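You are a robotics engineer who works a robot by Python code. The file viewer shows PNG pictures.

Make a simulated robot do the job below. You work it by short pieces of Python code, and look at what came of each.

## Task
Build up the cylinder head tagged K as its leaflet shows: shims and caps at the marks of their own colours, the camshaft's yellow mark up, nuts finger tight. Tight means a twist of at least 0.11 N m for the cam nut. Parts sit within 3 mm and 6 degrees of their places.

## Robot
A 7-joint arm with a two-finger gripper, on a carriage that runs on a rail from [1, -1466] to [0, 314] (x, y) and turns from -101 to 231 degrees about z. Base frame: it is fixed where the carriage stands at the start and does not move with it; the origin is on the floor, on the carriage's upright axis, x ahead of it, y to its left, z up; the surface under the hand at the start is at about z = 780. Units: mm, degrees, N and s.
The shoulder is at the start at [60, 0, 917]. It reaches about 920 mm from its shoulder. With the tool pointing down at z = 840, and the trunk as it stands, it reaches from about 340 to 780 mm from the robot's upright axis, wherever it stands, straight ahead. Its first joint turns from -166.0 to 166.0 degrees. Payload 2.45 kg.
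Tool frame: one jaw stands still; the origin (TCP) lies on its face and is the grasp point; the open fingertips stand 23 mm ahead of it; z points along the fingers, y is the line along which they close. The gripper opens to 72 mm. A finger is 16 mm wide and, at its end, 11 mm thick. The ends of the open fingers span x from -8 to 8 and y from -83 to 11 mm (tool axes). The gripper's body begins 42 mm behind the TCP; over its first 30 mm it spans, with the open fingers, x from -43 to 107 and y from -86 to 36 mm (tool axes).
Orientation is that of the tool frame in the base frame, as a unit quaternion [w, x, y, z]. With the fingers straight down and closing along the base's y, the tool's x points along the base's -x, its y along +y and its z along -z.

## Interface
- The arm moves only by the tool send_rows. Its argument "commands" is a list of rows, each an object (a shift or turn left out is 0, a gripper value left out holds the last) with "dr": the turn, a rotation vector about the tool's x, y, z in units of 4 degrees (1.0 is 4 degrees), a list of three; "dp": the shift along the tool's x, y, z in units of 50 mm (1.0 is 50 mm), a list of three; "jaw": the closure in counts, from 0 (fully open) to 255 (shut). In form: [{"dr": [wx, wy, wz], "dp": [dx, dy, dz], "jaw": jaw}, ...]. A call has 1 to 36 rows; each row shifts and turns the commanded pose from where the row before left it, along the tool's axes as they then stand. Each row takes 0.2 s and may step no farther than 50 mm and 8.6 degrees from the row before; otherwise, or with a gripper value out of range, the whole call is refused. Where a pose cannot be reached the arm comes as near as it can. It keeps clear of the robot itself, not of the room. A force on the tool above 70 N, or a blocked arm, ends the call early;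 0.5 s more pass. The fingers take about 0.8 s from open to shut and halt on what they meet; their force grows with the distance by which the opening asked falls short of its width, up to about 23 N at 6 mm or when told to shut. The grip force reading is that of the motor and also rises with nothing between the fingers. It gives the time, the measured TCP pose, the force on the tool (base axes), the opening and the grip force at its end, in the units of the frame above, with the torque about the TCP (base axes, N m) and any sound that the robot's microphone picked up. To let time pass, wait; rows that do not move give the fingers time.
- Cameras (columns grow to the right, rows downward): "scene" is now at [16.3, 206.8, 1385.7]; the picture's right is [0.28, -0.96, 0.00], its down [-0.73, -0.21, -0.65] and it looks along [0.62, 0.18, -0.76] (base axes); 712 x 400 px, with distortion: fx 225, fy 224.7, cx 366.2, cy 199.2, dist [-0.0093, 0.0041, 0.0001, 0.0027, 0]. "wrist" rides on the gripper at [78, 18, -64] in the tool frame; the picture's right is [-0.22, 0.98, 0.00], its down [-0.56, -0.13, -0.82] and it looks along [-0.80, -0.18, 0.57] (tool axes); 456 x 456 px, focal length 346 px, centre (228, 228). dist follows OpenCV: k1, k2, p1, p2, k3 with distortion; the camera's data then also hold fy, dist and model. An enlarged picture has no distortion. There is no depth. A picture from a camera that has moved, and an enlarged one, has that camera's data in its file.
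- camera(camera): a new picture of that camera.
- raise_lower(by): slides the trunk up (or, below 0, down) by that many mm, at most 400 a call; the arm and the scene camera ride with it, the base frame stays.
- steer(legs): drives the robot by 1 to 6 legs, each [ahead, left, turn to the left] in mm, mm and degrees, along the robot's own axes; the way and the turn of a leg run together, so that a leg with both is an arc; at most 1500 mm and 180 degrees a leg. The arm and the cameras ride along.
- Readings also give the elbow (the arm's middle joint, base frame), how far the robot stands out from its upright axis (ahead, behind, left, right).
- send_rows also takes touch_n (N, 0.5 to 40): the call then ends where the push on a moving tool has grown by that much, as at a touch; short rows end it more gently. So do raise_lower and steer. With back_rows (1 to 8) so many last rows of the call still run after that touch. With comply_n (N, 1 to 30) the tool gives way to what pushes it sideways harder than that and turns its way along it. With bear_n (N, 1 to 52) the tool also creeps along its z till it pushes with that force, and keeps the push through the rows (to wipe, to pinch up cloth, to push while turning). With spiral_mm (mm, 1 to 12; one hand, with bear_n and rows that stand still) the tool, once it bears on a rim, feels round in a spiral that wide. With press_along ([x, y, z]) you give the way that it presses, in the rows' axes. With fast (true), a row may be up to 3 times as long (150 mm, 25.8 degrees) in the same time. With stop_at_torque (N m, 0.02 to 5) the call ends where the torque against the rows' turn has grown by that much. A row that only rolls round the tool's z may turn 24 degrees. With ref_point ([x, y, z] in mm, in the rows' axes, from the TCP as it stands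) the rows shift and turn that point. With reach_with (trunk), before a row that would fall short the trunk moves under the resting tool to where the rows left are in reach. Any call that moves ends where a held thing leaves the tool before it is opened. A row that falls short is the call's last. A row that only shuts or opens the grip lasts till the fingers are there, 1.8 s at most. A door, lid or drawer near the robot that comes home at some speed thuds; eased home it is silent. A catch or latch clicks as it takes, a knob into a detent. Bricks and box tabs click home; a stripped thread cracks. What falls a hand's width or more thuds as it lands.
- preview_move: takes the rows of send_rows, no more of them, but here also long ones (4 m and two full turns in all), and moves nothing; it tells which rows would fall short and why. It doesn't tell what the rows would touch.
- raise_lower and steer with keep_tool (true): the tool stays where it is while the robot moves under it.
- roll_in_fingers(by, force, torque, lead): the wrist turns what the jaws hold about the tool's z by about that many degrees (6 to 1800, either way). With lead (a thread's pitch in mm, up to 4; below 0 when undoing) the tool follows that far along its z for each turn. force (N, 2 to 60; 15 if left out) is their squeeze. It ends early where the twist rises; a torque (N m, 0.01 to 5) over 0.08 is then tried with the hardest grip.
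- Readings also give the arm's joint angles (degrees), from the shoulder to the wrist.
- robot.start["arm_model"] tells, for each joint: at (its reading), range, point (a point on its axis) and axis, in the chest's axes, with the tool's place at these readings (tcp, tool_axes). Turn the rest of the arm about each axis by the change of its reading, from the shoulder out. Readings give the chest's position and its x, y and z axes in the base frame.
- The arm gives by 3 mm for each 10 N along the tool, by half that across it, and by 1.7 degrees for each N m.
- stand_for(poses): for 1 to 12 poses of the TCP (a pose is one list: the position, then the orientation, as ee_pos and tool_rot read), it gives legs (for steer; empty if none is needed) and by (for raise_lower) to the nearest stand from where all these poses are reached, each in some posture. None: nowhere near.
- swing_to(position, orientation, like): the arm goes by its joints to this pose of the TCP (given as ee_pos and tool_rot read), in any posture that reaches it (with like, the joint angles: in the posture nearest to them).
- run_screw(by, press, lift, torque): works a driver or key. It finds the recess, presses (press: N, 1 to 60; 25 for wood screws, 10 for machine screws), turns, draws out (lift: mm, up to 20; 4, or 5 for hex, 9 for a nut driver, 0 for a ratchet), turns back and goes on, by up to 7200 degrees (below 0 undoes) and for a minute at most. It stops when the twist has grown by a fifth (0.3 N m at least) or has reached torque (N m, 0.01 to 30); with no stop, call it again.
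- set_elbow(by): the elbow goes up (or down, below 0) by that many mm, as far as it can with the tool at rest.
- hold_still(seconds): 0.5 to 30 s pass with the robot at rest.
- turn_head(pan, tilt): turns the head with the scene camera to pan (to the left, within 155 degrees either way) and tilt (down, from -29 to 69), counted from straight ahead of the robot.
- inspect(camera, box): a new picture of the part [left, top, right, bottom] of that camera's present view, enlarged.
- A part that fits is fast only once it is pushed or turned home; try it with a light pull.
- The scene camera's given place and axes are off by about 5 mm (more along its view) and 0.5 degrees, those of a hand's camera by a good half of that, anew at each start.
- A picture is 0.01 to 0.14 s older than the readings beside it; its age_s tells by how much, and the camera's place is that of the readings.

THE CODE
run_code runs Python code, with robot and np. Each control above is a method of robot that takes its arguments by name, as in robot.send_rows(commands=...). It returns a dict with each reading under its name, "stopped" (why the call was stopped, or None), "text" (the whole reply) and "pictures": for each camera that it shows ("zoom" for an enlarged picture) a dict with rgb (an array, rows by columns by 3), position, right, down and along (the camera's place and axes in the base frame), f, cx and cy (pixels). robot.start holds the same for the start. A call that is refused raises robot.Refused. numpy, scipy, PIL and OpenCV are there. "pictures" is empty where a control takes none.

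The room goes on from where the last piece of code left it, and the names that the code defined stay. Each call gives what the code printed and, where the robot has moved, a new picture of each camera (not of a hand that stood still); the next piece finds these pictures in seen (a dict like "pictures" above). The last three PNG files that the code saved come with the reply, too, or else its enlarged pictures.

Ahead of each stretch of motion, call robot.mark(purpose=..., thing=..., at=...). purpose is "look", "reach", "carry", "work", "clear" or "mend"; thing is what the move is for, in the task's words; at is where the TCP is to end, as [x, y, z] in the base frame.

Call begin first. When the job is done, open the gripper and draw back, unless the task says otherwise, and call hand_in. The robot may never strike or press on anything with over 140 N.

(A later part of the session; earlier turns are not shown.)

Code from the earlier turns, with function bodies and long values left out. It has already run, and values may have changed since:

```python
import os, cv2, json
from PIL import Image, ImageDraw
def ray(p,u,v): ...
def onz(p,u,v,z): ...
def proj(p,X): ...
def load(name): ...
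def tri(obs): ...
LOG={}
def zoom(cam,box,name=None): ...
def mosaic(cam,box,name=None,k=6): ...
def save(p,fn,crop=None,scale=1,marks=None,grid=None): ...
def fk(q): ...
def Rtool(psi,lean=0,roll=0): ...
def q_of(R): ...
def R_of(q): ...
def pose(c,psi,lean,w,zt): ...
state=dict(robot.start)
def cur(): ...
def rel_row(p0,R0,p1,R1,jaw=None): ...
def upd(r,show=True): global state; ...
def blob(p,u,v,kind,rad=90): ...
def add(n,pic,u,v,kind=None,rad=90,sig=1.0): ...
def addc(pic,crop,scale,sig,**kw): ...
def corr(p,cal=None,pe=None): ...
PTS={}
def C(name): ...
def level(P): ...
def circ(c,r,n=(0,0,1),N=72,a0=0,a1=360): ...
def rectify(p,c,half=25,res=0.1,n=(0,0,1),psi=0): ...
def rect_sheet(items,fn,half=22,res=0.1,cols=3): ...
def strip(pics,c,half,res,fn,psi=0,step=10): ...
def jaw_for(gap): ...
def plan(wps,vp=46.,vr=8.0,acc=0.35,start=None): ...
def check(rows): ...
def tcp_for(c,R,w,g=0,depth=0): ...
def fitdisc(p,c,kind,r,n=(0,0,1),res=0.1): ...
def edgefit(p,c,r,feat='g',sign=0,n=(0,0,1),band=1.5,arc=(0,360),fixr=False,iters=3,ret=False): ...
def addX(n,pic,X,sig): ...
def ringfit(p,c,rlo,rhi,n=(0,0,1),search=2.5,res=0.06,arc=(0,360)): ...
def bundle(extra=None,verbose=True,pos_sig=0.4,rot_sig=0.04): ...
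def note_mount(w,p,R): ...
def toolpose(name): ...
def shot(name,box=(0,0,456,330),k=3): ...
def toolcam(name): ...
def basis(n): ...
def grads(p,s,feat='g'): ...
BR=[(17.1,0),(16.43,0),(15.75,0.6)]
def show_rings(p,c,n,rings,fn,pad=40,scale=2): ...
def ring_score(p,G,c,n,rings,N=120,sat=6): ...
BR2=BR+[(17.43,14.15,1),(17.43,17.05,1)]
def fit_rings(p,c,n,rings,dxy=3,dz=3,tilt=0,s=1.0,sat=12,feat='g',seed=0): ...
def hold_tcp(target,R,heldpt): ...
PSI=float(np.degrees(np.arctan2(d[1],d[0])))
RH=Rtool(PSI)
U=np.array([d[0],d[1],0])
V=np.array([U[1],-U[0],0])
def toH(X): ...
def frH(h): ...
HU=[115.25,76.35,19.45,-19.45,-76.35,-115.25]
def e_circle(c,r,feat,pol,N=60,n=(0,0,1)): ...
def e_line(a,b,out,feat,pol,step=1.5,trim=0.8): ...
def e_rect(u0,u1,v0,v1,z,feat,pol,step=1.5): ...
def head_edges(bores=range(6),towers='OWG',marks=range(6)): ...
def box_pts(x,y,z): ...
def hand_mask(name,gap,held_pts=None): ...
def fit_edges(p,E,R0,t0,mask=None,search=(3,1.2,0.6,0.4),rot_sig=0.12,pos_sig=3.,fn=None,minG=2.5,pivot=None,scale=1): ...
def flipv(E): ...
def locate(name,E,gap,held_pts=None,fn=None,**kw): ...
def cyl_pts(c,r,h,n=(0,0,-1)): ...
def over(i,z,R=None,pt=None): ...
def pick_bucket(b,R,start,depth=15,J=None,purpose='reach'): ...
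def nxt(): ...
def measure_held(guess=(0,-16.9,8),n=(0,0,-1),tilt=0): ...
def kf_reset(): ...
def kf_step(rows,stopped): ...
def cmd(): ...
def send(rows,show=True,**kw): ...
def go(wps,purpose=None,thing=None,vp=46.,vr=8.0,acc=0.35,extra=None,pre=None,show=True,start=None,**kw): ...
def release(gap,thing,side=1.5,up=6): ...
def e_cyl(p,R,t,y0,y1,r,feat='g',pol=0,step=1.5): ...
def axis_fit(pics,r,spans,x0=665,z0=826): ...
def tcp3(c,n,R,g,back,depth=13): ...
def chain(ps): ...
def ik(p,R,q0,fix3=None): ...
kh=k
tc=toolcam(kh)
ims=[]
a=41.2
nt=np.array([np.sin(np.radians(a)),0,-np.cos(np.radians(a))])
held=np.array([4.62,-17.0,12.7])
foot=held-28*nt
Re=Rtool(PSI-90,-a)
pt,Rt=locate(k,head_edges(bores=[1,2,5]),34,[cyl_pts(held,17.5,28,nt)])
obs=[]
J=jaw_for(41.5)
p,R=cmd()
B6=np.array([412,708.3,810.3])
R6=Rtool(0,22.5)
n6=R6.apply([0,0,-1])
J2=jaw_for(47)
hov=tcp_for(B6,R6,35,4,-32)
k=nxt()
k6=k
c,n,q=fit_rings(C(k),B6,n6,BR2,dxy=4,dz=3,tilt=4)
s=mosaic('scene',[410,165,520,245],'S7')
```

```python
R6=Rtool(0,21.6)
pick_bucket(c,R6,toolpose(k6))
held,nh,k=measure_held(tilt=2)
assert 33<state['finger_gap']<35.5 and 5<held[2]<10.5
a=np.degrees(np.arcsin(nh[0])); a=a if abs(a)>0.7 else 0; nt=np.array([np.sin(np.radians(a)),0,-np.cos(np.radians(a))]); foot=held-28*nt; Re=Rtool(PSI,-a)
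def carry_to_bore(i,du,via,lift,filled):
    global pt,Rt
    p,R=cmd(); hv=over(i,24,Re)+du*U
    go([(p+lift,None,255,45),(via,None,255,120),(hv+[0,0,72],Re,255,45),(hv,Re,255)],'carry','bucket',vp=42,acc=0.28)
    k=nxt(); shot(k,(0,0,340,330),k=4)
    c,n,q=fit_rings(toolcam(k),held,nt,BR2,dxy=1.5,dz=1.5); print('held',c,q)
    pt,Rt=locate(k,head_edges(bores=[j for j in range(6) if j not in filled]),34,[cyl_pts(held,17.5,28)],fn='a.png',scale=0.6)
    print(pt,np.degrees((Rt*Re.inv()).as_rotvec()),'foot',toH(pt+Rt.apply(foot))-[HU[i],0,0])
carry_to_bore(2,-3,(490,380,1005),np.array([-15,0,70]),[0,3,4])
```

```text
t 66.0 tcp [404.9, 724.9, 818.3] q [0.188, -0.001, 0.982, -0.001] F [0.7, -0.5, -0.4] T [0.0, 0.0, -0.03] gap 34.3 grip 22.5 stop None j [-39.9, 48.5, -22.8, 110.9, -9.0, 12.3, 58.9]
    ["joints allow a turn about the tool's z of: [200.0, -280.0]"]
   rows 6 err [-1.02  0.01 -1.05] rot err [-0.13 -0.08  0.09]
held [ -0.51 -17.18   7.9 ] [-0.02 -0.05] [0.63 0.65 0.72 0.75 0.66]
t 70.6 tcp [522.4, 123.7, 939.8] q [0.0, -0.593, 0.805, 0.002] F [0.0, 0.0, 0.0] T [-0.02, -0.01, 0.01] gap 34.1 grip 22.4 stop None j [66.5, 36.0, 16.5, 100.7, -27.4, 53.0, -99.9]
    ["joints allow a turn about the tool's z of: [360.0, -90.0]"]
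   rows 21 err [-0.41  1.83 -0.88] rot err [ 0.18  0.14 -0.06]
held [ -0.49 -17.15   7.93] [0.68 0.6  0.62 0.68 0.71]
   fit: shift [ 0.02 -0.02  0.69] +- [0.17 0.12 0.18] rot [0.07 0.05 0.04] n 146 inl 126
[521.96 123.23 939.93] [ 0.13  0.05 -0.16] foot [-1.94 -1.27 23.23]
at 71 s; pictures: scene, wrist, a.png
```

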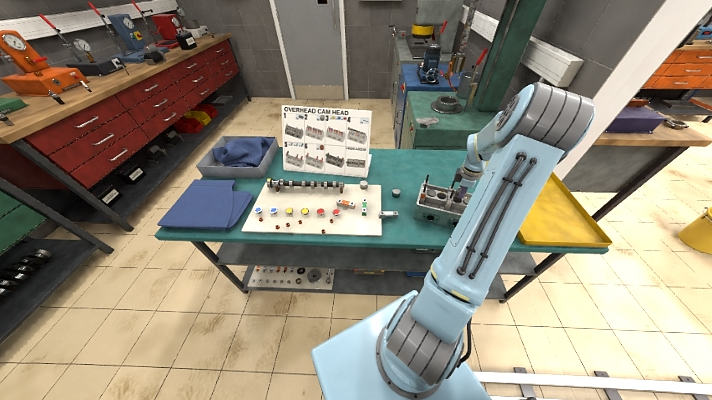

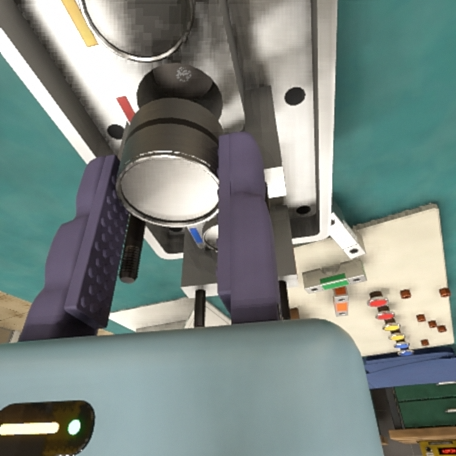

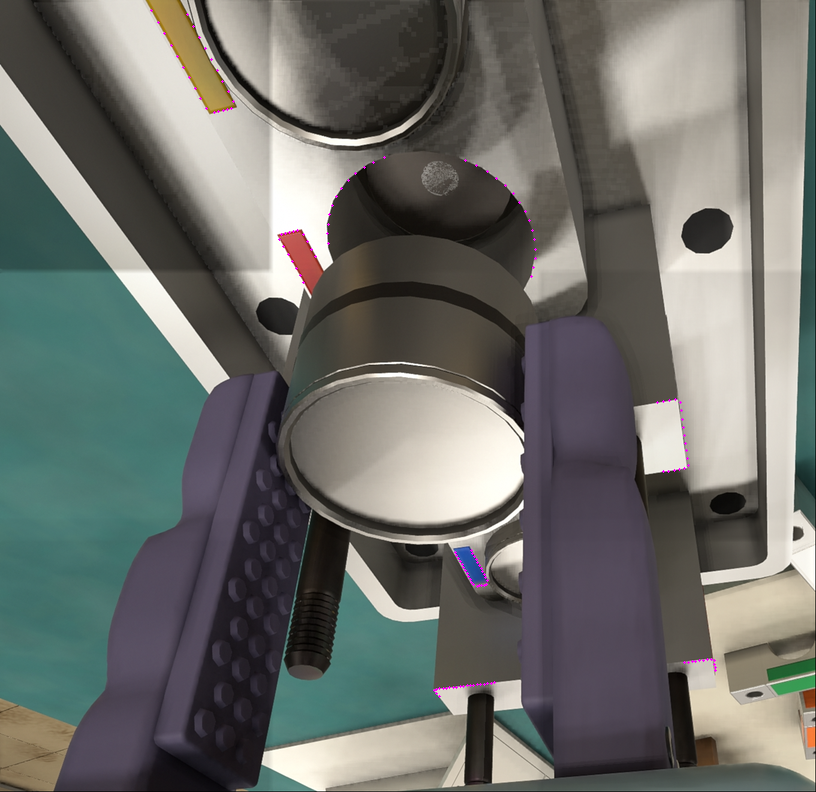

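```python
def insert_bucket(i):
    d=min(10,(foot[2]-23)-3.2)
    r=go([(over(i,8,Re),Re,255,4),(over(i,-d,Re),Re,255)],'carry','bucket',start=(pt,Rt),vp=5,acc=0.6,touch_n=6)
    assert not r['stopped'] and np.linalg.norm(r['force'])<6
    J=jaw_for(47); robot.mark(purpose='clear',thing='bucket',at=[round(float(v),1) for v in cmd()[0]])
    send([{'jaw':J},{'dp':[0,1.5/50,0],'jaw':J}],show=False)
def to_bucket(b,via):
    p,R=cmd(); J=jaw_for(47); hov=tcp_for(b,RH,35,4,-32)
    go([(p+[0,0,100],R,J,35)]+via+[(hov+[-5,-10,75],RH,J,70),(hov,RH,J)],'reach','bucket')
    k=nxt(); w=shot(k,(0,0,456,330),k=4)
    c,n,q=fit_rings(C(k),b,(0,0,1),BR2,dxy=4.5,dz=3); print(k,c,q)
    show_rings(C(k),c,n,[r[:2] for r in BR2],'a.png',pad=100,scale=1.2); return c,k
B4,_,q=fit_rings(C('S4mat'),onz(C('S4mat'),1088/1.3,160/1.3,818.6),(0,0,1),BR2,dxy=2.5,dz=0.01,s=0.7); print(B4,q)
B5,_,q=fit_rings(C('W0m'),PTS['b5'],(0,0,1),BR2,dxy=2.5,dz=2,s=0.8); print(B5,q,PTS['b5'])
insert_bucket(2)
c,k=to_bucket(B4,[((600,310,1000),RH,None,80)])
```

```text
[689.38 477.61 818.59] [0.67 0.81 0.75 0.9  0.82]
[652.19 333.4  808.55] [0.99 0.93 0.9  0.52 0.46] [652.67 333.66 807.73]
t 72.8 tcp [524.2, 122.9, 915.2] q [0.001, -0.595, 0.804, -0.001] F [-1.1, 2.5, -0.3] T [0.02, 0.05, 0.04] gap 34.1 grip 22.6 stop stopped in row 8: the force on the tool changed by as much as was asked; the commanded pose now lies on the row's line, as far along as the tool got j [65.7, 38.5, 15.8, 101.6, -27.4, 48.8, -97.9]
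    ["joints allow a turn about the tool's z of: [360.0, -90.0]", "stopped in row 8: the force on the tool changed by as much as was asked; the commanded pose now lies on the row's line, as far along as the tool got"]
   rows 8 err [ 0.51 -1.84  8.22] rot err [-0.02 -0.16  0.2 ]
Traceback (most recent call last):
  File "code52", line 16, in <module>
    insert_bucket(2)
    ~~~~~~~~~~~~~^^^
  File "code52", line 5, in insert_bucket
    assert not r['stopped'] and np.linalg.norm(r['force'])<6
           ^^^^^^^^^^^^^^^^^^^^^^^^^^^^^^^^^^^^^^^^^^^^^^^^^
AssertionError
at 73 s; pictures: scene, wrist
```

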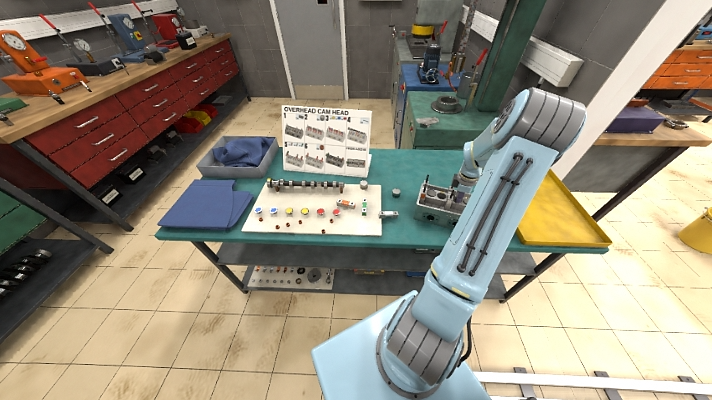

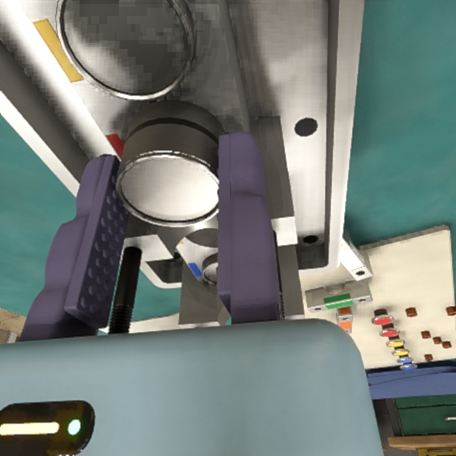

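```python
k=nxt(); shot(k,(0,0,340,330),k=4)
c,n,q=fit_rings(toolcam(k),held,nt,BR2,dxy=1.5,dz=2,tilt=3); print('held',c,np.degrees(np.arcsin(n[:2])),q)
pt,Rt=locate(k,head_edges(bores=[1,2]),34,[cyl_pts(held,17.5,28)],fn='a.png',scale=0.8)
print(pt,np.degrees((Rt*Re.inv()).as_rotvec()),'foot',toH(pt+Rt.apply(c-28*n))-[HU[2],0,0],'top',toH(pt+Rt.apply(c))-[HU[2],0,0])
```

```text
held [ -0.48 -17.14   7.92] [-0.11 -0.08] [0.66 0.59 0.63 0.66 0.7 ]
   fit: shift [ 0.41 -1.   -0.28] +- [0.13 0.13 0.11] rot [-0.15  0.35 -0.08] n 144 inl 107
[524.   124.29 913.96] [ 0.06 -0.42  0.33] foot [-0.21  0.58 -2.62] top [-0.25  0.44 25.38]
at 73 s; pictures: a.png
```

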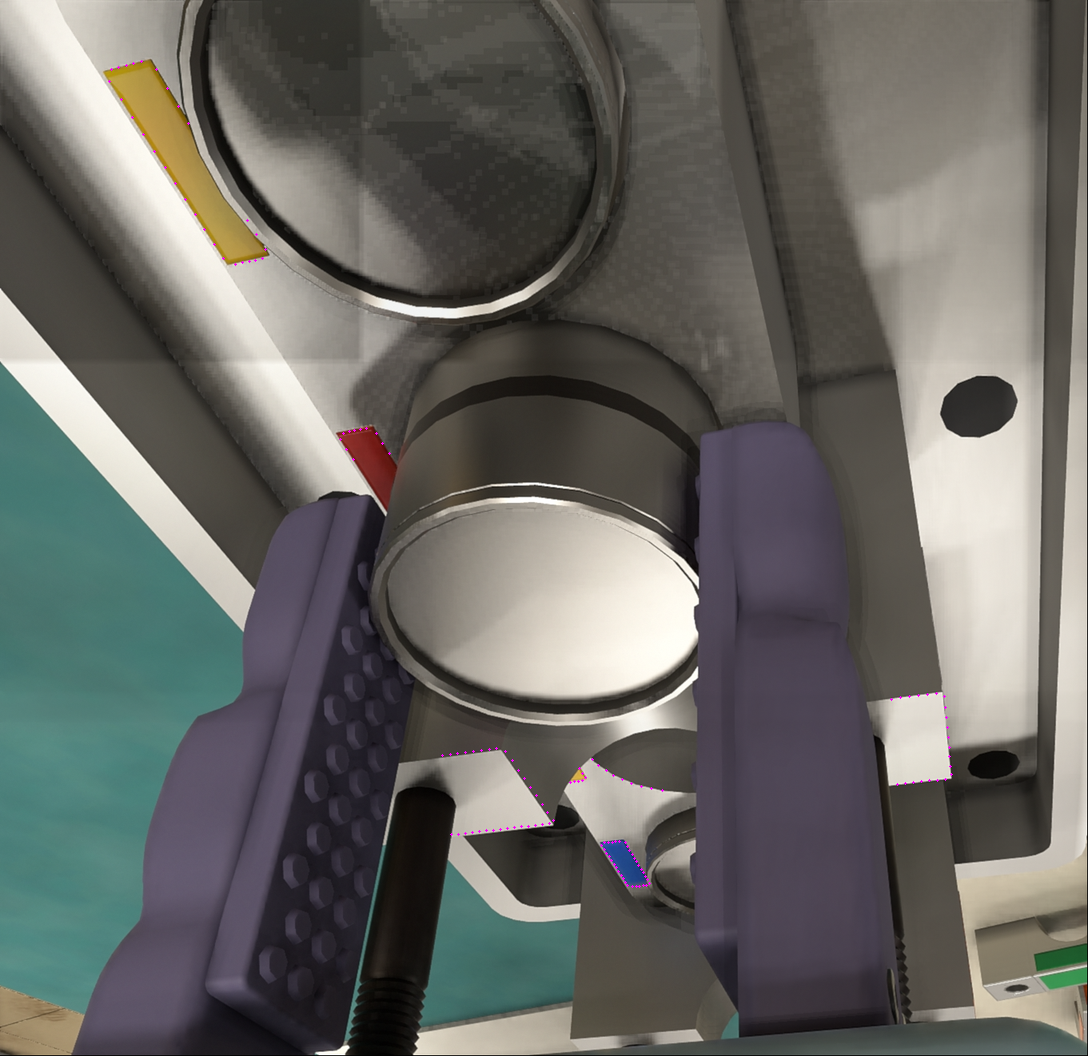

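```python
p,R=cmd()
r=go([(p+[-0.3,0.45,-7],R,255)],'carry','bucket',vp=4,acc=0.8,touch_n=8)
assert not r['stopped'] and np.linalg.norm(r['force'])<6
J=jaw_for(47); robot.mark(purpose='clear',thing='bucket',at=[round(float(v),1) for v in cmd()[0]])
send([{'jaw':J},{'dp':[0,1.5/50,0],'jaw':J}],show=False)
c,k=to_bucket(B4,[((600,310,1000),RH,None,80)])
```

```text
t 73.9 tcp [523.4, 124.1, 913.7] q [0.001, -0.594, 0.804, 0.001] F [0.2, 2.7, -0.2] T [0.11, 0.03, 0.05] gap 34.1 grip 23.0 stop stopped in row 3: the force on the tool changed by as much as was asked; the commanded pose now lies on the row's line, as far along as the tool got j [65.8, 38.5, 15.8, 101.6, -27.3, 48.8, -97.9]
    ["joints allow a turn about the tool's z of: [360.0, -90.0]", "stopped in row 3: the force on the tool changed by as much as was asked; the commanded pose now lies on the row's line, as far along as the tool got"]
   rows 3 err [-0.5   0.75  5.5 ] rot err [ 0.18  0.14 -0.09]
Traceback (most recent call last):
  File "code54", line 4, in <module>
    assert not r['stopped'] and np.linalg.norm(r['force'])<6
           ^^^^^^^^^^^^^^^^^^^^^^^^^^^^^^^^^^^^^^^^^^^^^^^^^
AssertionError
at 74 s; pictures: scene, wrist
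```

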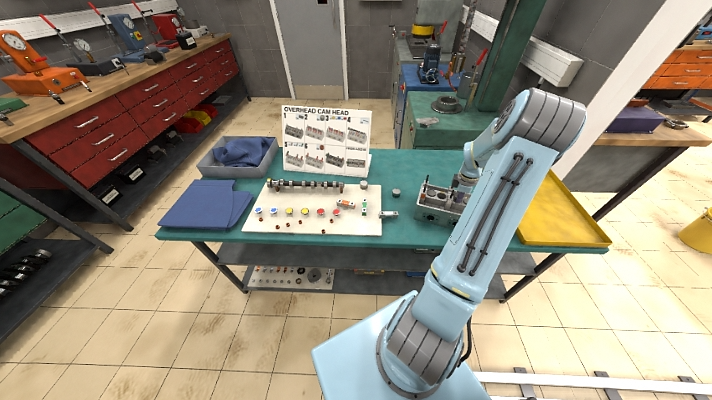

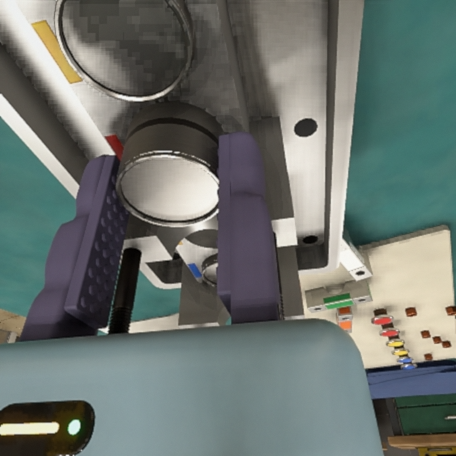

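```python
k=nxt(); shot(k,(0,0,340,330),k=6)
c,n,q=fit_rings(toolcam(k),held,nt,BR2,dxy=1.5,dz=2,tilt=3,s=1.4); print('held',c,np.degrees(np.arcsin(n[:2])),q)
pt,Rt=locate(k,head_edges(bores=[1]),34,[cyl_pts(held,17.5,28)],rot_sig=0.1)
print(pt,np.degrees((Rt*Re.inv()).as_rotvec()),'foot',toH(pt+Rt.apply(c-28*n))-[HU[2],0,0],'top',toH(pt+Rt.apply(c))-[HU[2],0,0])
W=LOG[k]['true']
save(W,'a.png',crop=[680,500,1420,950],scale=2,marks=proj(W,circ(frH([HU[2],0,0]),17.65,N=60)))
```

```text
held [ -0.48 -17.14   7.92] [-0.07 -0.09] [0.65 0.62 0.59 0.72 0.76]
   fit: shift [-0.61 -0.35  0.95] +- [0.15 0.17 0.13] rot [-0.05  0.04 -0.03] n 121 inl 91
[524.38 124.43 913.12] [ 0.18 -0.05  0.27] foot [ 0.04  0.66 -3.59] top [-0.02  0.71 24.41]
at 74 s; pictures: a.png
```

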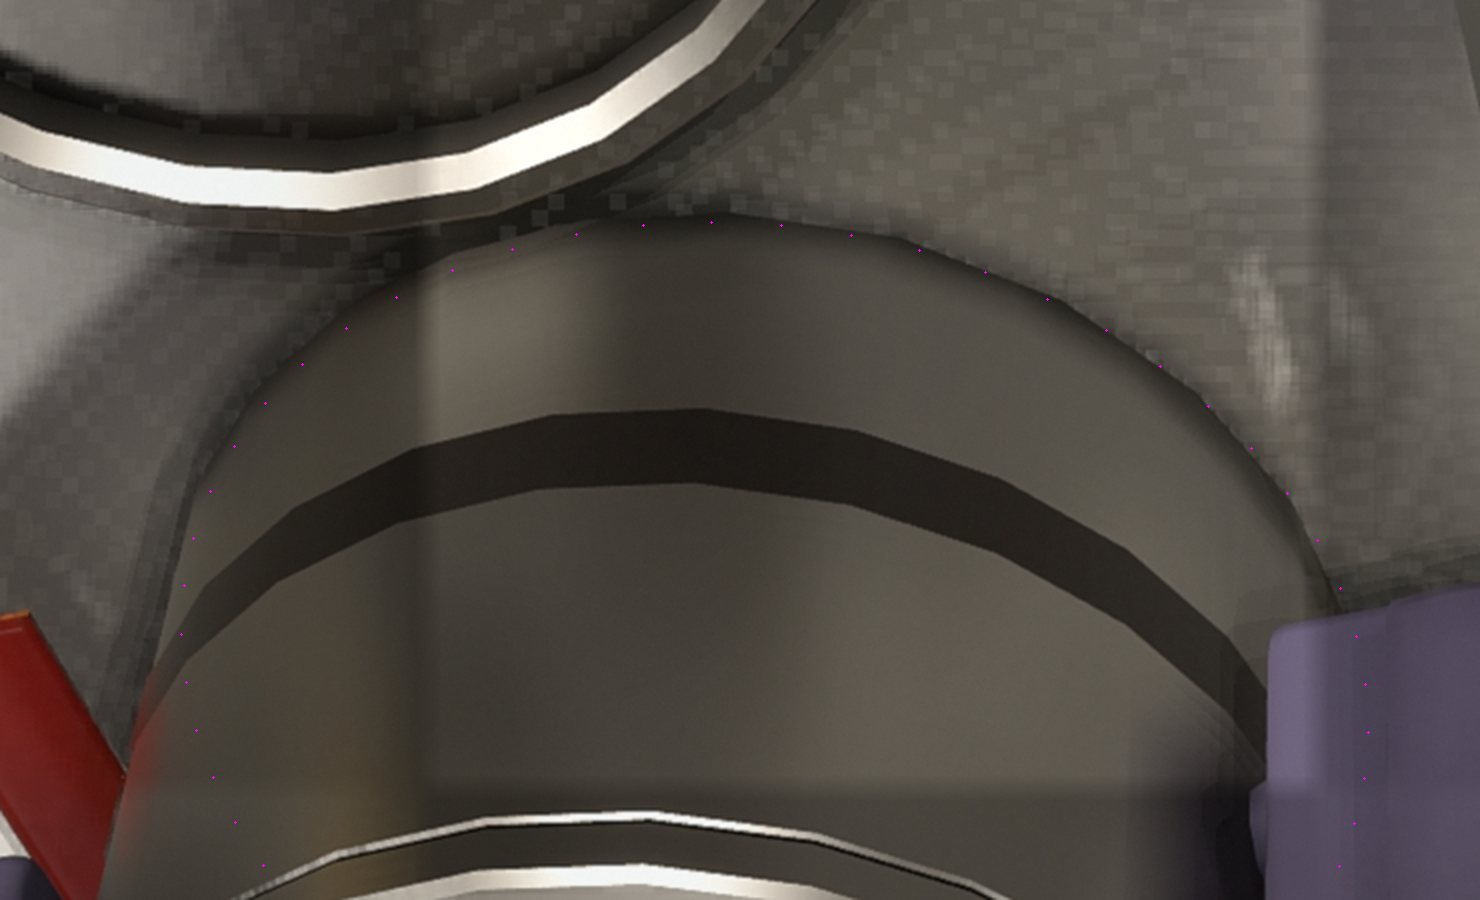

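```python
p,R=cmd(); d1=R.inv().apply([0.0,0.6,0])/50; d2=R.inv().apply([0,0,-2.0])/50
robot.mark(purpose='carry',thing='bucket',at=[round(float(v),1) for v in p+[0,0.6,-6]])
r=send([{'dp':d1.tolist()},{'dp':[0,0,0]}]+[{'dp':d2.tolist()}]*3,touch_n=10)
```

```text
t 75.4 tcp [522.5, 124.2, 906.9] q [0.001, -0.594, 0.804, -0.001] F [-0.4, 1.1, -0.4] T [0.03, 0.02, -0.01] gap 34.1 grip 22.7 stop None j [65.6, 39.0, 15.5, 101.9, -27.4, 47.6, -97.2]
    ["joints allow a turn about the tool's z of: [360.0, -100.0]"]
at 75 s; pictures: scene, wrist
```

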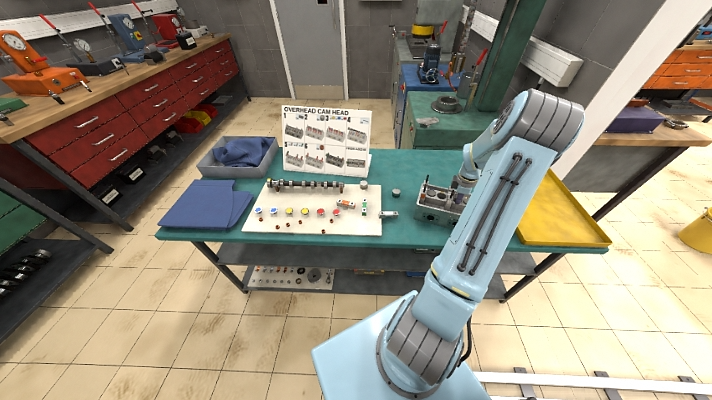

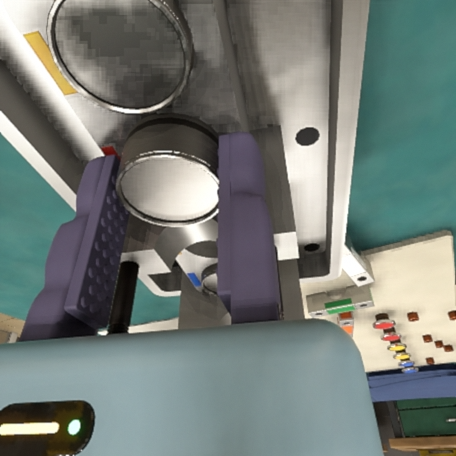

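```python
J=jaw_for(47); robot.mark(purpose='clear',thing='bucket',at=[round(float(v),1) for v in cmd()[0]])
send([{'jaw':J},{'dp':[0,1.5/50,0],'jaw':J}],show=False)
c,k=to_bucket(B4,[((600,310,1000),RH,None,80)])
s=mosaic('scene',[410,165,520,245],'S8'); save(s,'b.png',scale=1.4)
```

```text
t 79.6 tcp [670.6, 481.9, 872.0] q [0.0, -0.594, 0.804, -0.001] F [0.2, -0.4, 0.7] T [0.03, -0.02, 0.01] gap 47.3 grip 0.1 stop None j [25.0, 55.6, 15.0, 72.6, -32.5, 62.8, -66.7]
    ["joints allow a turn about the tool's z of: [340.0, -120.0]"]
   rows 14 err [ 1.76 -2.07 -1.59] rot err [-0.09 -0.07  0.1 ]
W23 [689.27 476.92 817.92] [0.89 0.91 0.9  0.85 0.81]
at 80 s; pictures: scene, wrist, a.png, b.png
```

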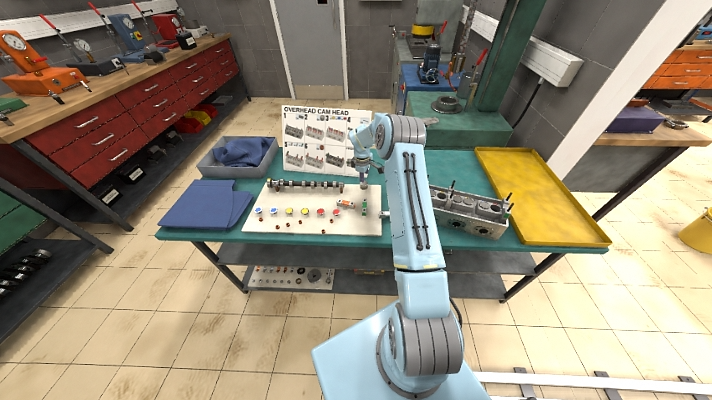

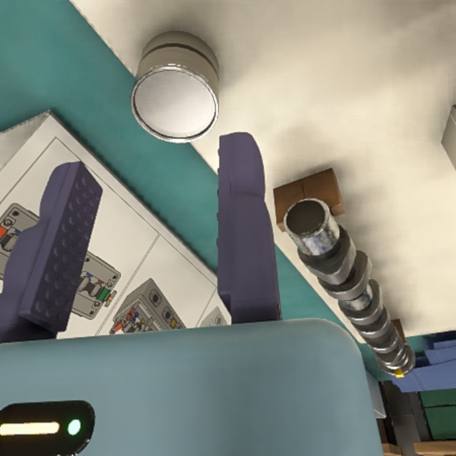

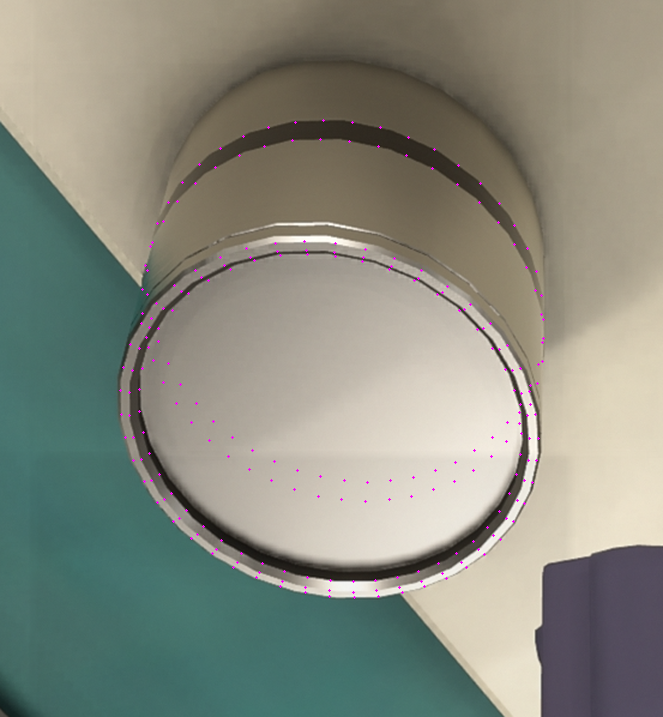

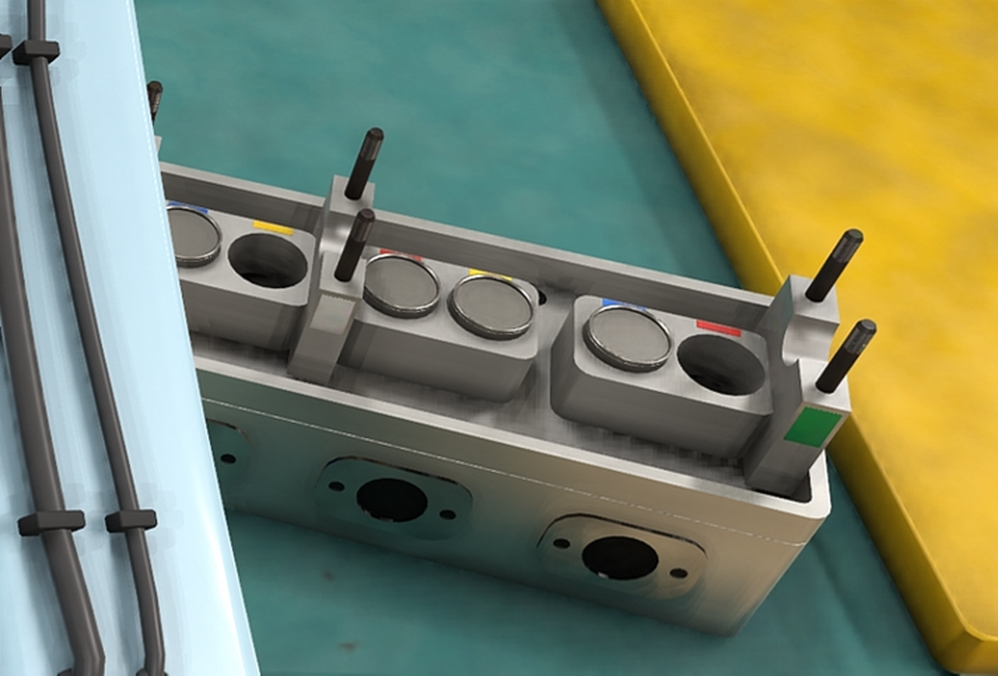

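```python
kb4=k
pick_bucket(c,RH,toolpose(k))
held,nh,k=measure_held()
assert 33<state['finger_gap']<35.5 and 5<held[2]<10.5
nt=np.array([0,0,-1.]); foot=held-28*nt; Re=RH
carry_to_bore(1,+3,(615,320,1010),np.array([0,0,90]),[0,2,3,4])
```

```text
t 81.5 tcp [670.3, 483.3, 827.9] q [0.0, -0.591, 0.806, 0.0] F [0.7, 0.0, 0.7] T [0.0, 0.0, 0.02] gap 34.6 grip 23.0 stop None j [24.7, 59.6, 14.4, 72.6, -31.9, 58.2, -64.4]
    ["joints allow a turn about the tool's z of: [330.0, -120.0]"]
   rows 6 err [-1.68  1.03  1.98] rot err [ 0.    0.   -0.31]
held [ -0.66 -17.17   8.88] [0. 0.] [0.71 0.64 0.69 0.87 0.83]
t 84.9 tcp [541.3, 182.0, 942.1] q [0.0, -0.595, 0.804, -0.001] F [-0.3, 0.0, -0.6] T [0.01, -0.04, 0.01] gap 34.6 grip 22.7 stop None j [59.3, 35.3, 15.9, 101.5, -26.7, 52.4, -93.6]
    ["joints allow a turn about the tool's z of: [360.0, -100.0]"]
   rows 15 err [-0.06  0.19  0.44] rot err [-0.09 -0.07  0.2 ]
held [ -0.64 -17.14   8.85] [0.68 0.6  0.64 0.68 0.68]
   fit: shift [ 0.18 -0.39 -0.27] +- [0.13 0.08 0.14] rot [-0.06 -0.05 -0.03] n 194 inl 165
[541.15 181.58 942.26] [-0.02 -0.02  0.19] foot [ 2.77 -0.11 24.61]
at 85 s; pictures: scene, wrist, a.png
```

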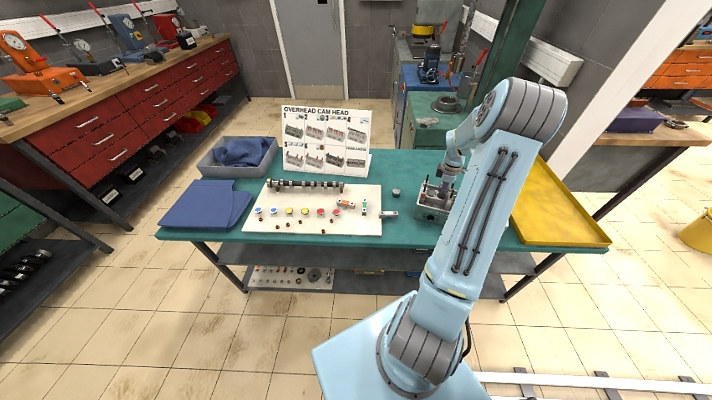

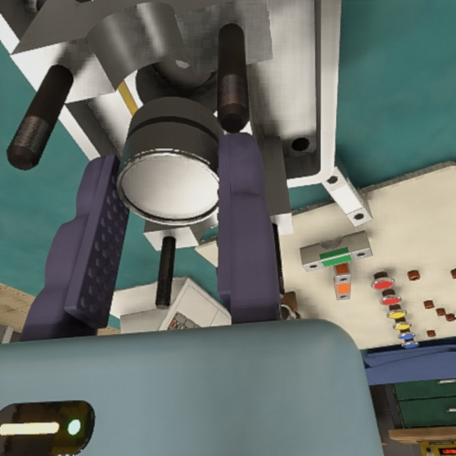

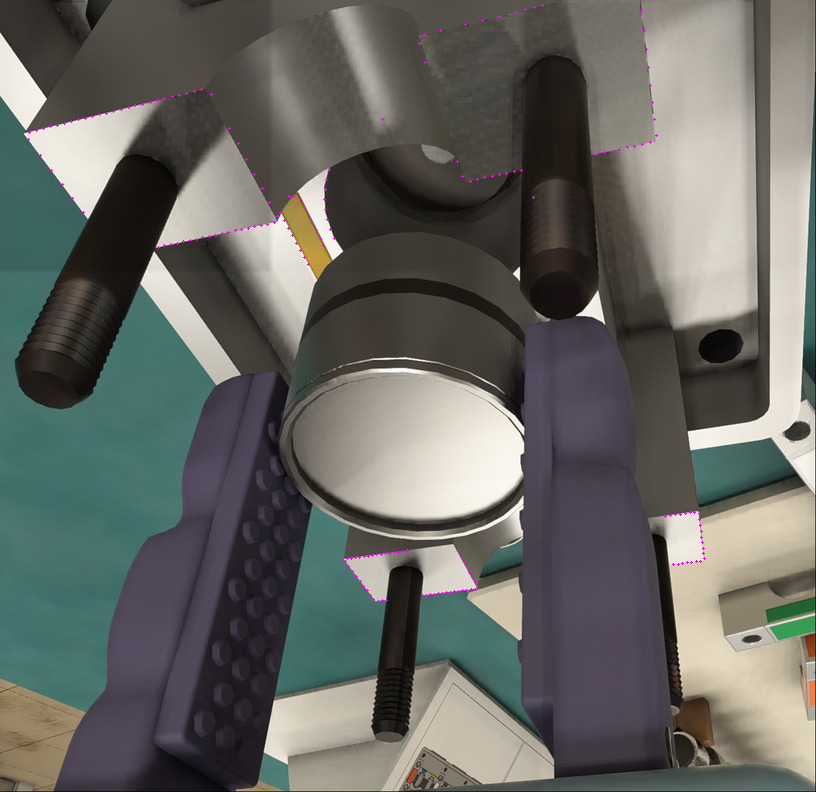

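```python
BIAS=0.25*U-0.2*V
def insert_bucket(i):
    d=min(10,(foot[2]-23)-3.2)
    r=go([(over(i,8,Re)+BIAS,Re,255,4),(over(i,-d,Re)+BIAS,Re,255)],'carry','bucket',start=(pt,Rt),vp=5,acc=0.6,touch_n=8)
    assert not r['stopped'] and np.linalg.norm(r['force'])<6
    J=jaw_for(47); robot.mark(purpose='clear',thing='bucket',at=[round(float(v),1) for v in cmd()[0]])
    send([{'jaw':J},{'dp':[0,1.5/50,0],'jaw':J}],show=False)
insert_bucket(1)
R5=Rtool(22); p,R=cmd(); J=jaw_for(47); hov=tcp_for(B5,R5,35,4,-32)
go([(p+[0,0,95],R,J,30),(hov+[-4,-6,135],Rtool(26),J,60),(hov+[0,0,50],R5,J,20),(hov,R5,J)],'reach','bucket')
k=nxt(); w=shot(k,(0,0,456,330),k=4)
c,n,q=fit_rings(C(k),B5,(0,0,1),BR2,dxy=4.5,dz=3); print(k,c,q)
show_rings(C(k),c,n,[r[:2] for r in BR2],'a.png',pad=100,scale=1.2)
```

```text
t 87.2 tcp [540.1, 178.4, 914.2] q [-0.002, -0.591, 0.806, 0.0] F [-2.9, 0.1, -0.4] T [-0.01, 0.09, -0.01] gap 34.1 grip 22.9 stop stopped in row 9: the force on the tool changed by as much as was asked; the commanded pose now lies on the row's line, as far along as the tool got j [58.8, 38.0, 14.9, 102.3, -26.6, 48.5, -91.4]
    ["joints allow a turn about the tool's z of: [360.0, -100.0]", "stopped in row 9: the force on the tool changed by as much as was asked; the commanded pose now lies on the row's line, as far along as the tool got"]
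   rows 9 err [-0.25 -0.85  6.54] rot err [-0.14  0.18 -0.31]
Traceback (most recent call last):
  File "code59", line 9, in <module>
    insert_bucket(1)
    ~~~~~~~~~~~~~^^^
  File "code59", line 6, in insert_bucket
    assert not r['stopped'] and np.linalg.norm(r['force'])<6
           ^^^^^^^^^^^^^^^^^^^^^^^^^^^^^^^^^^^^^^^^^^^^^^^^^
AssertionError
at 87 s; pictures: scene, wrist
```

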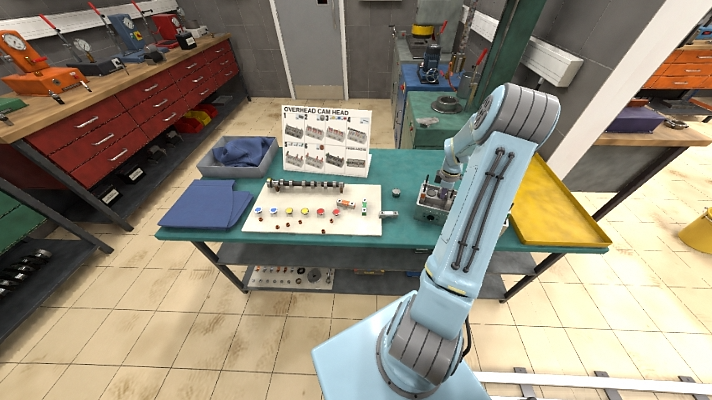

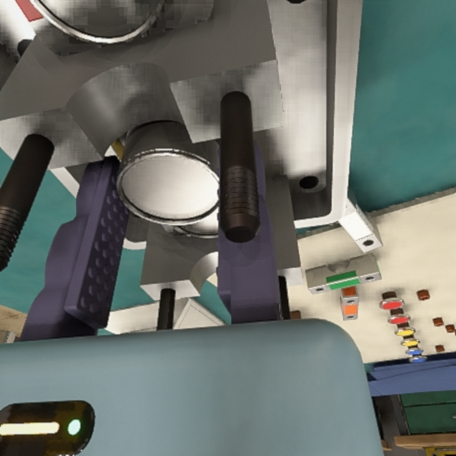

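```python
def ease_on(depth,thing,F=None,tn=10):
    F=np.array(state['force'] if F is None else F,float); F[2]=0; s=F/np.linalg.norm(F)*min(0.8,0.23*np.linalg.norm(F))
    p,R=cmd(); n=int(np.ceil(depth/2.2))
    robot.mark(purpose='carry',thing=thing,at=[round(float(v),1) for v in p+s-[0,0,depth]])
    return send([{'dp':(R.inv().apply(s)/50).tolist()},{'dp':[0,0,0]}]+[{'dp':(R.inv().apply([0,0,-depth/n])/50).tolist()}]*n,touch_n=tn)
r=ease_on(6,'bucket')
assert not r['stopped'] and np.linalg.norm(r['force'])<6
J=jaw_for(47); robot.mark(purpose='clear',thing='bucket',at=[round(float(v),1) for v in cmd()[0]])
send([{'jaw':J},{'dp':[0,1.5/50,0],'jaw':J}],show=False)
R5=Rtool(22); p,R=cmd(); J=jaw_for(47); hov=tcp_for(B5,R5,35,4,-32)
go([(p+[0,0,95],R,J,30),(hov+[-4,-6,135],Rtool(26),J,60),(hov+[0,0,50],R5,J,20),(hov,R5,J)],'reach','bucket')
k=nxt(); w=shot(k,(0,0,456,330),k=4)
c,n,q=fit_rings(C(k),B5,(0,0,1),BR2,dxy=4.5,dz=3); print(k,c,q)
show_rings(C(k),c,n,[r[:2] for r in BR2],'a.png',pad=100,scale=1.2)
```

```text
t 88.6 tcp [540.0, 178.9, 908.5] q [0.0, -0.591, 0.807, -0.001] F [0.4, -0.3, -0.1] T [0.03, 0.05, 0.0] gap 34.2 grip 23.4 stop None j [58.8, 38.4, 14.8, 102.9, -26.4, 47.2, -90.9]
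    ["joints allow a turn about the tool's z of: [360.0, -100.0]"]
t 92.5 tcp [643.3, 355.3, 863.9] q [-0.002, -0.193, 0.981, -0.002] F [1.3, -0.5, 0.3] T [0.01, -0.02, -0.02] gap 47.2 grip 0.2 stop None j [31.1, 50.2, 4.0, 84.8, -18.4, 52.7, -31.4]
    ["joints allow a turn about the tool's z of: [310.0, -170.0]"]
   rows 13 err [-0.84  1.97  0.35] rot err [-0.27  0.18  0.26]
W26 [652.1  333.59 808.33] [0.99 0.97 0.92 0.41 0.32]
at 92 s; pictures: scene, wrist, a.png
```

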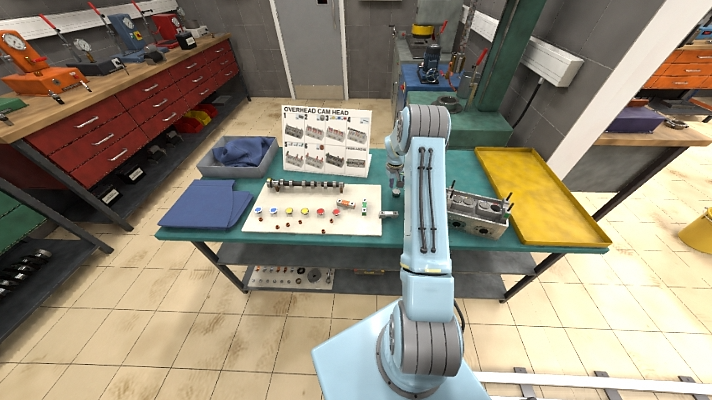

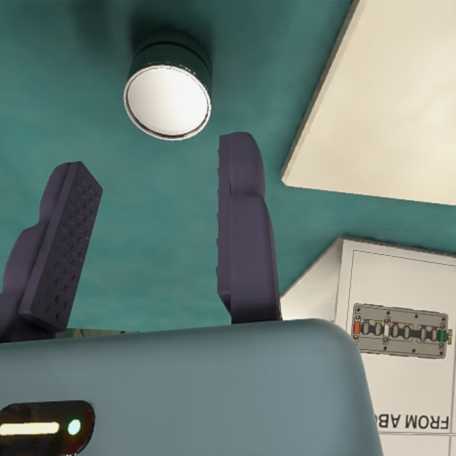

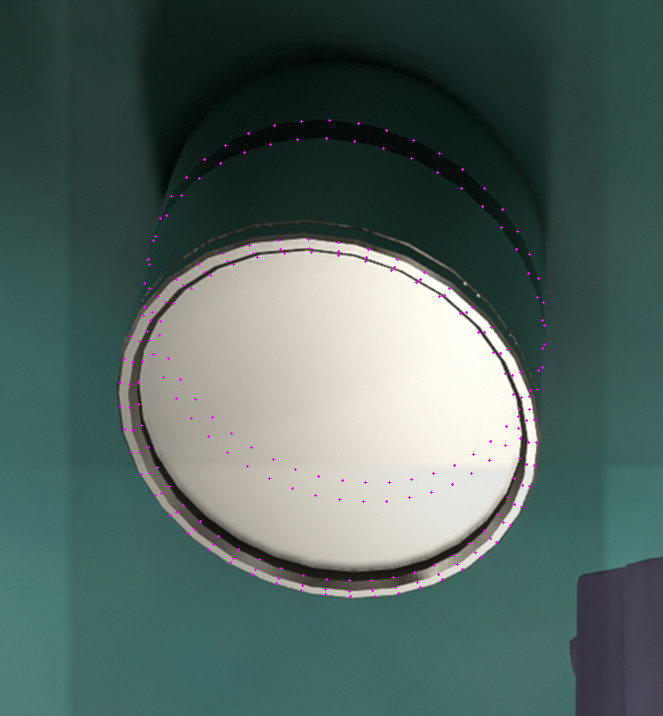

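```python
z=mosaic('wrist',[345,285,456,375],'Lf'); z['rgb']=z['rgb'][::-1,::-1].copy(); save(z,'b.png',scale=2)
pick_bucket(c,R5,toolpose(k))
held,nh,k=measure_held()
assert 33<state['finger_gap']<35.5 and 5<held[2]<10.5
foot=held-28*nt; Re=RH
p,R=cmd(); hv=over(5,24,Re)+3*U
go([(p+[0,0,185],Rtool(26),255,50),(hv+[0,0,70],Re,255,45),(hv,Re,255)],'carry','bucket',vp=42,acc=0.28)
k=nxt(); shot(k,(0,0,340,330),k=4)
c,n,q=fit_rings(toolcam(k),held,nt,BR2,dxy=1.5,dz=1.5); print('held',c,q)
pt,Rt=locate(k,head_edges(bores=[5]),34,[cyl_pts(held,17.5,28)],fn='a.png',scale=0.7)
print(pt,np.degrees((Rt*Re.inv()).as_rotvec()),'foot',toH(pt+Rt.apply(foot))-[HU[5],0,0])
```

```text
t 94.4 tcp [645.3, 350.1, 817.6] q [0.0, -0.191, 0.982, 0.001] F [-0.1, -0.7, 0.1] T [-0.01, -0.01, 0.0] gap 33.9 grip 23.1 stop None j [31.5, 54.8, 3.9, 84.6, -17.0, 47.6, -29.9]
    ["joints allow a turn about the tool's z of: [300.0, -170.0]"]
   rows 6 err [-0.02 -0.27  1.27] rot err [0.11 0.02 0.01]
held [  0.1  -17.14   9.33] [0. 0.] [0.44 0.47 0.59 0.67 0.55]
t 98.5 tcp [485.0, 0.9, 942.6] q [0.0, -0.592, 0.806, 0.0] F [0.4, -0.2, -0.5] T [0.0, 0.01, 0.0] gap 33.9 grip 22.9 stop None j [77.3, 39.1, 13.7, 93.3, -26.5, 57.2, -116.7]
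    ["joints allow a turn about the tool's z of: [360.0, -70.0]"]
   rows 18 err [0.01 1.41 0.48] rot err [ 0.    0.   -0.22]
held [  0.15 -17.1    9.27] [0.57 0.53 0.6  0.69 0.63]
   fit: shift [ 0.27 -0.96  0.65] +- [0.14 0.09 0.18] rot [-0.2  -0.   -0.02] n 138 inl 119
[484.97   1.47 942.22] [ 0.28 -0.03 -0.13] foot [ 5.03 -0.64 24.09]
at 98 s; pictures: scene, wrist, b.png, a.png
```

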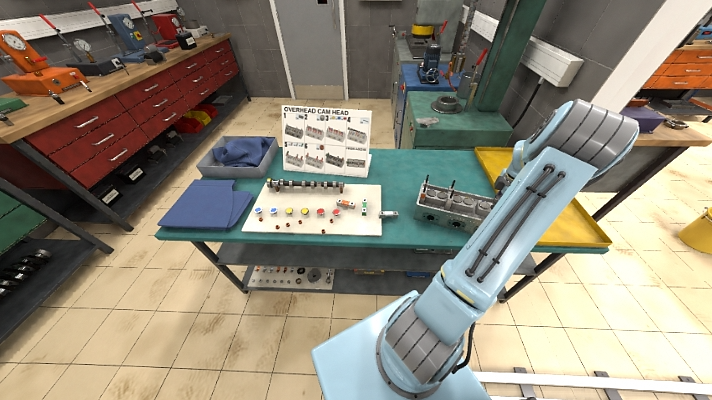

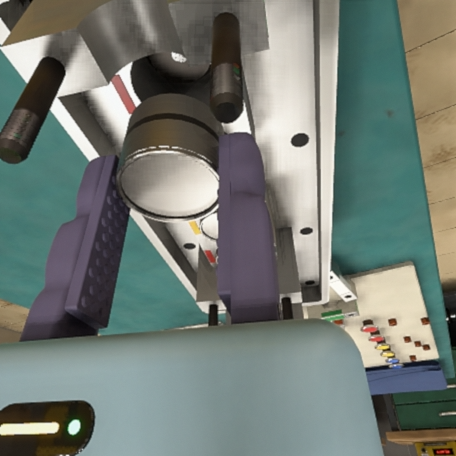

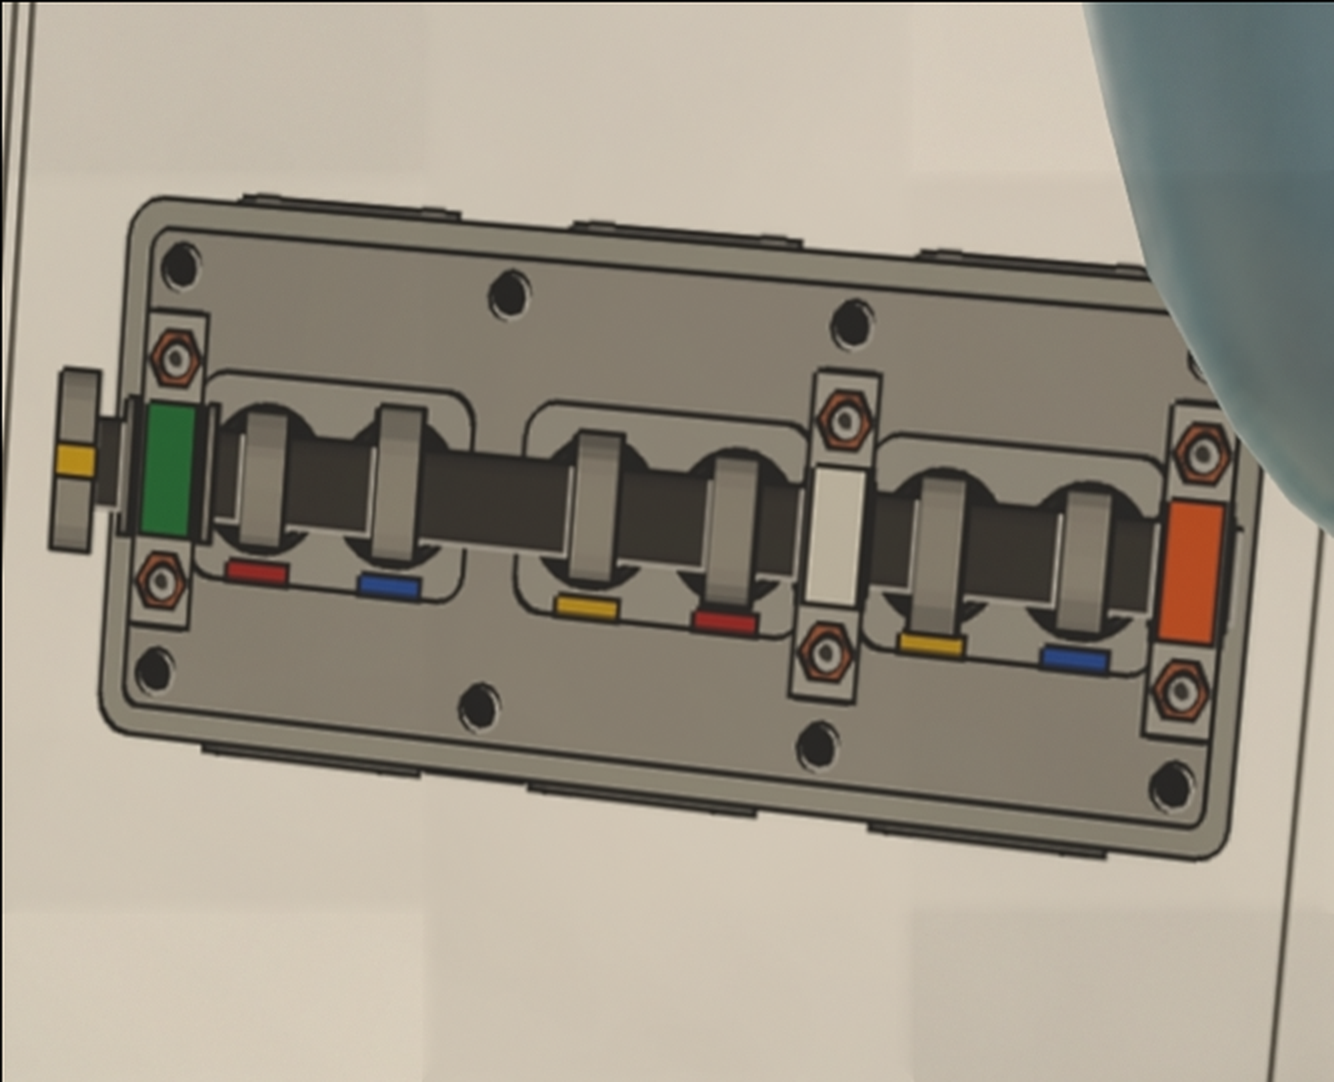

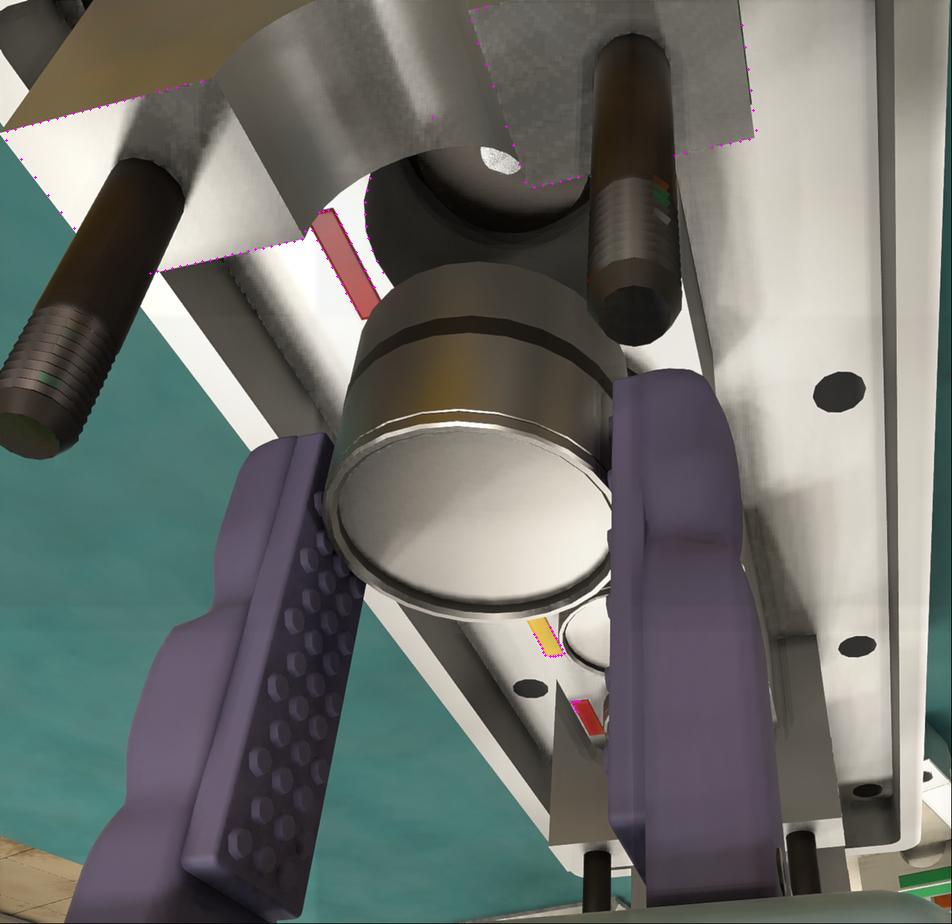

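```python
d=min(10,(foot[2]-23)-3.2); BIAS=0.25*U-0.3*V; tgt=over(5,-d,Re)+BIAS
r=go([(over(5,9,Re)+BIAS,Re,255,4),(tgt,Re,255)],'carry','bucket',start=(pt,Rt),vp=5,acc=0.6,touch_n=8)
if r['stopped'] and np.hypot(*r['force'][:2])>1.2 and cur()[0][2]<tgt[2]+8.5:
    r=ease_on(cur()[0][2]-tgt[2],'bucket')
```

```text
t 100.6 tcp [484.6, -4.6, 907.7] q [-0.002, -0.595, 0.804, -0.002] F [0.2, 0.1, -0.4] T [-0.01, 0.02, -0.02] gap 33.9 grip 23.2 stop None j [77.1, 42.2, 12.9, 94.2, -26.5, 52.3, -115.0]
    ["joints allow a turn about the tool's z of: [360.0, -80.0]"]
   rows 9 err [ 0.71 -1.55 -0.42] rot err [-0.32  0.05  0.2 ]
at 101 s; pictures: scene, wrist
```

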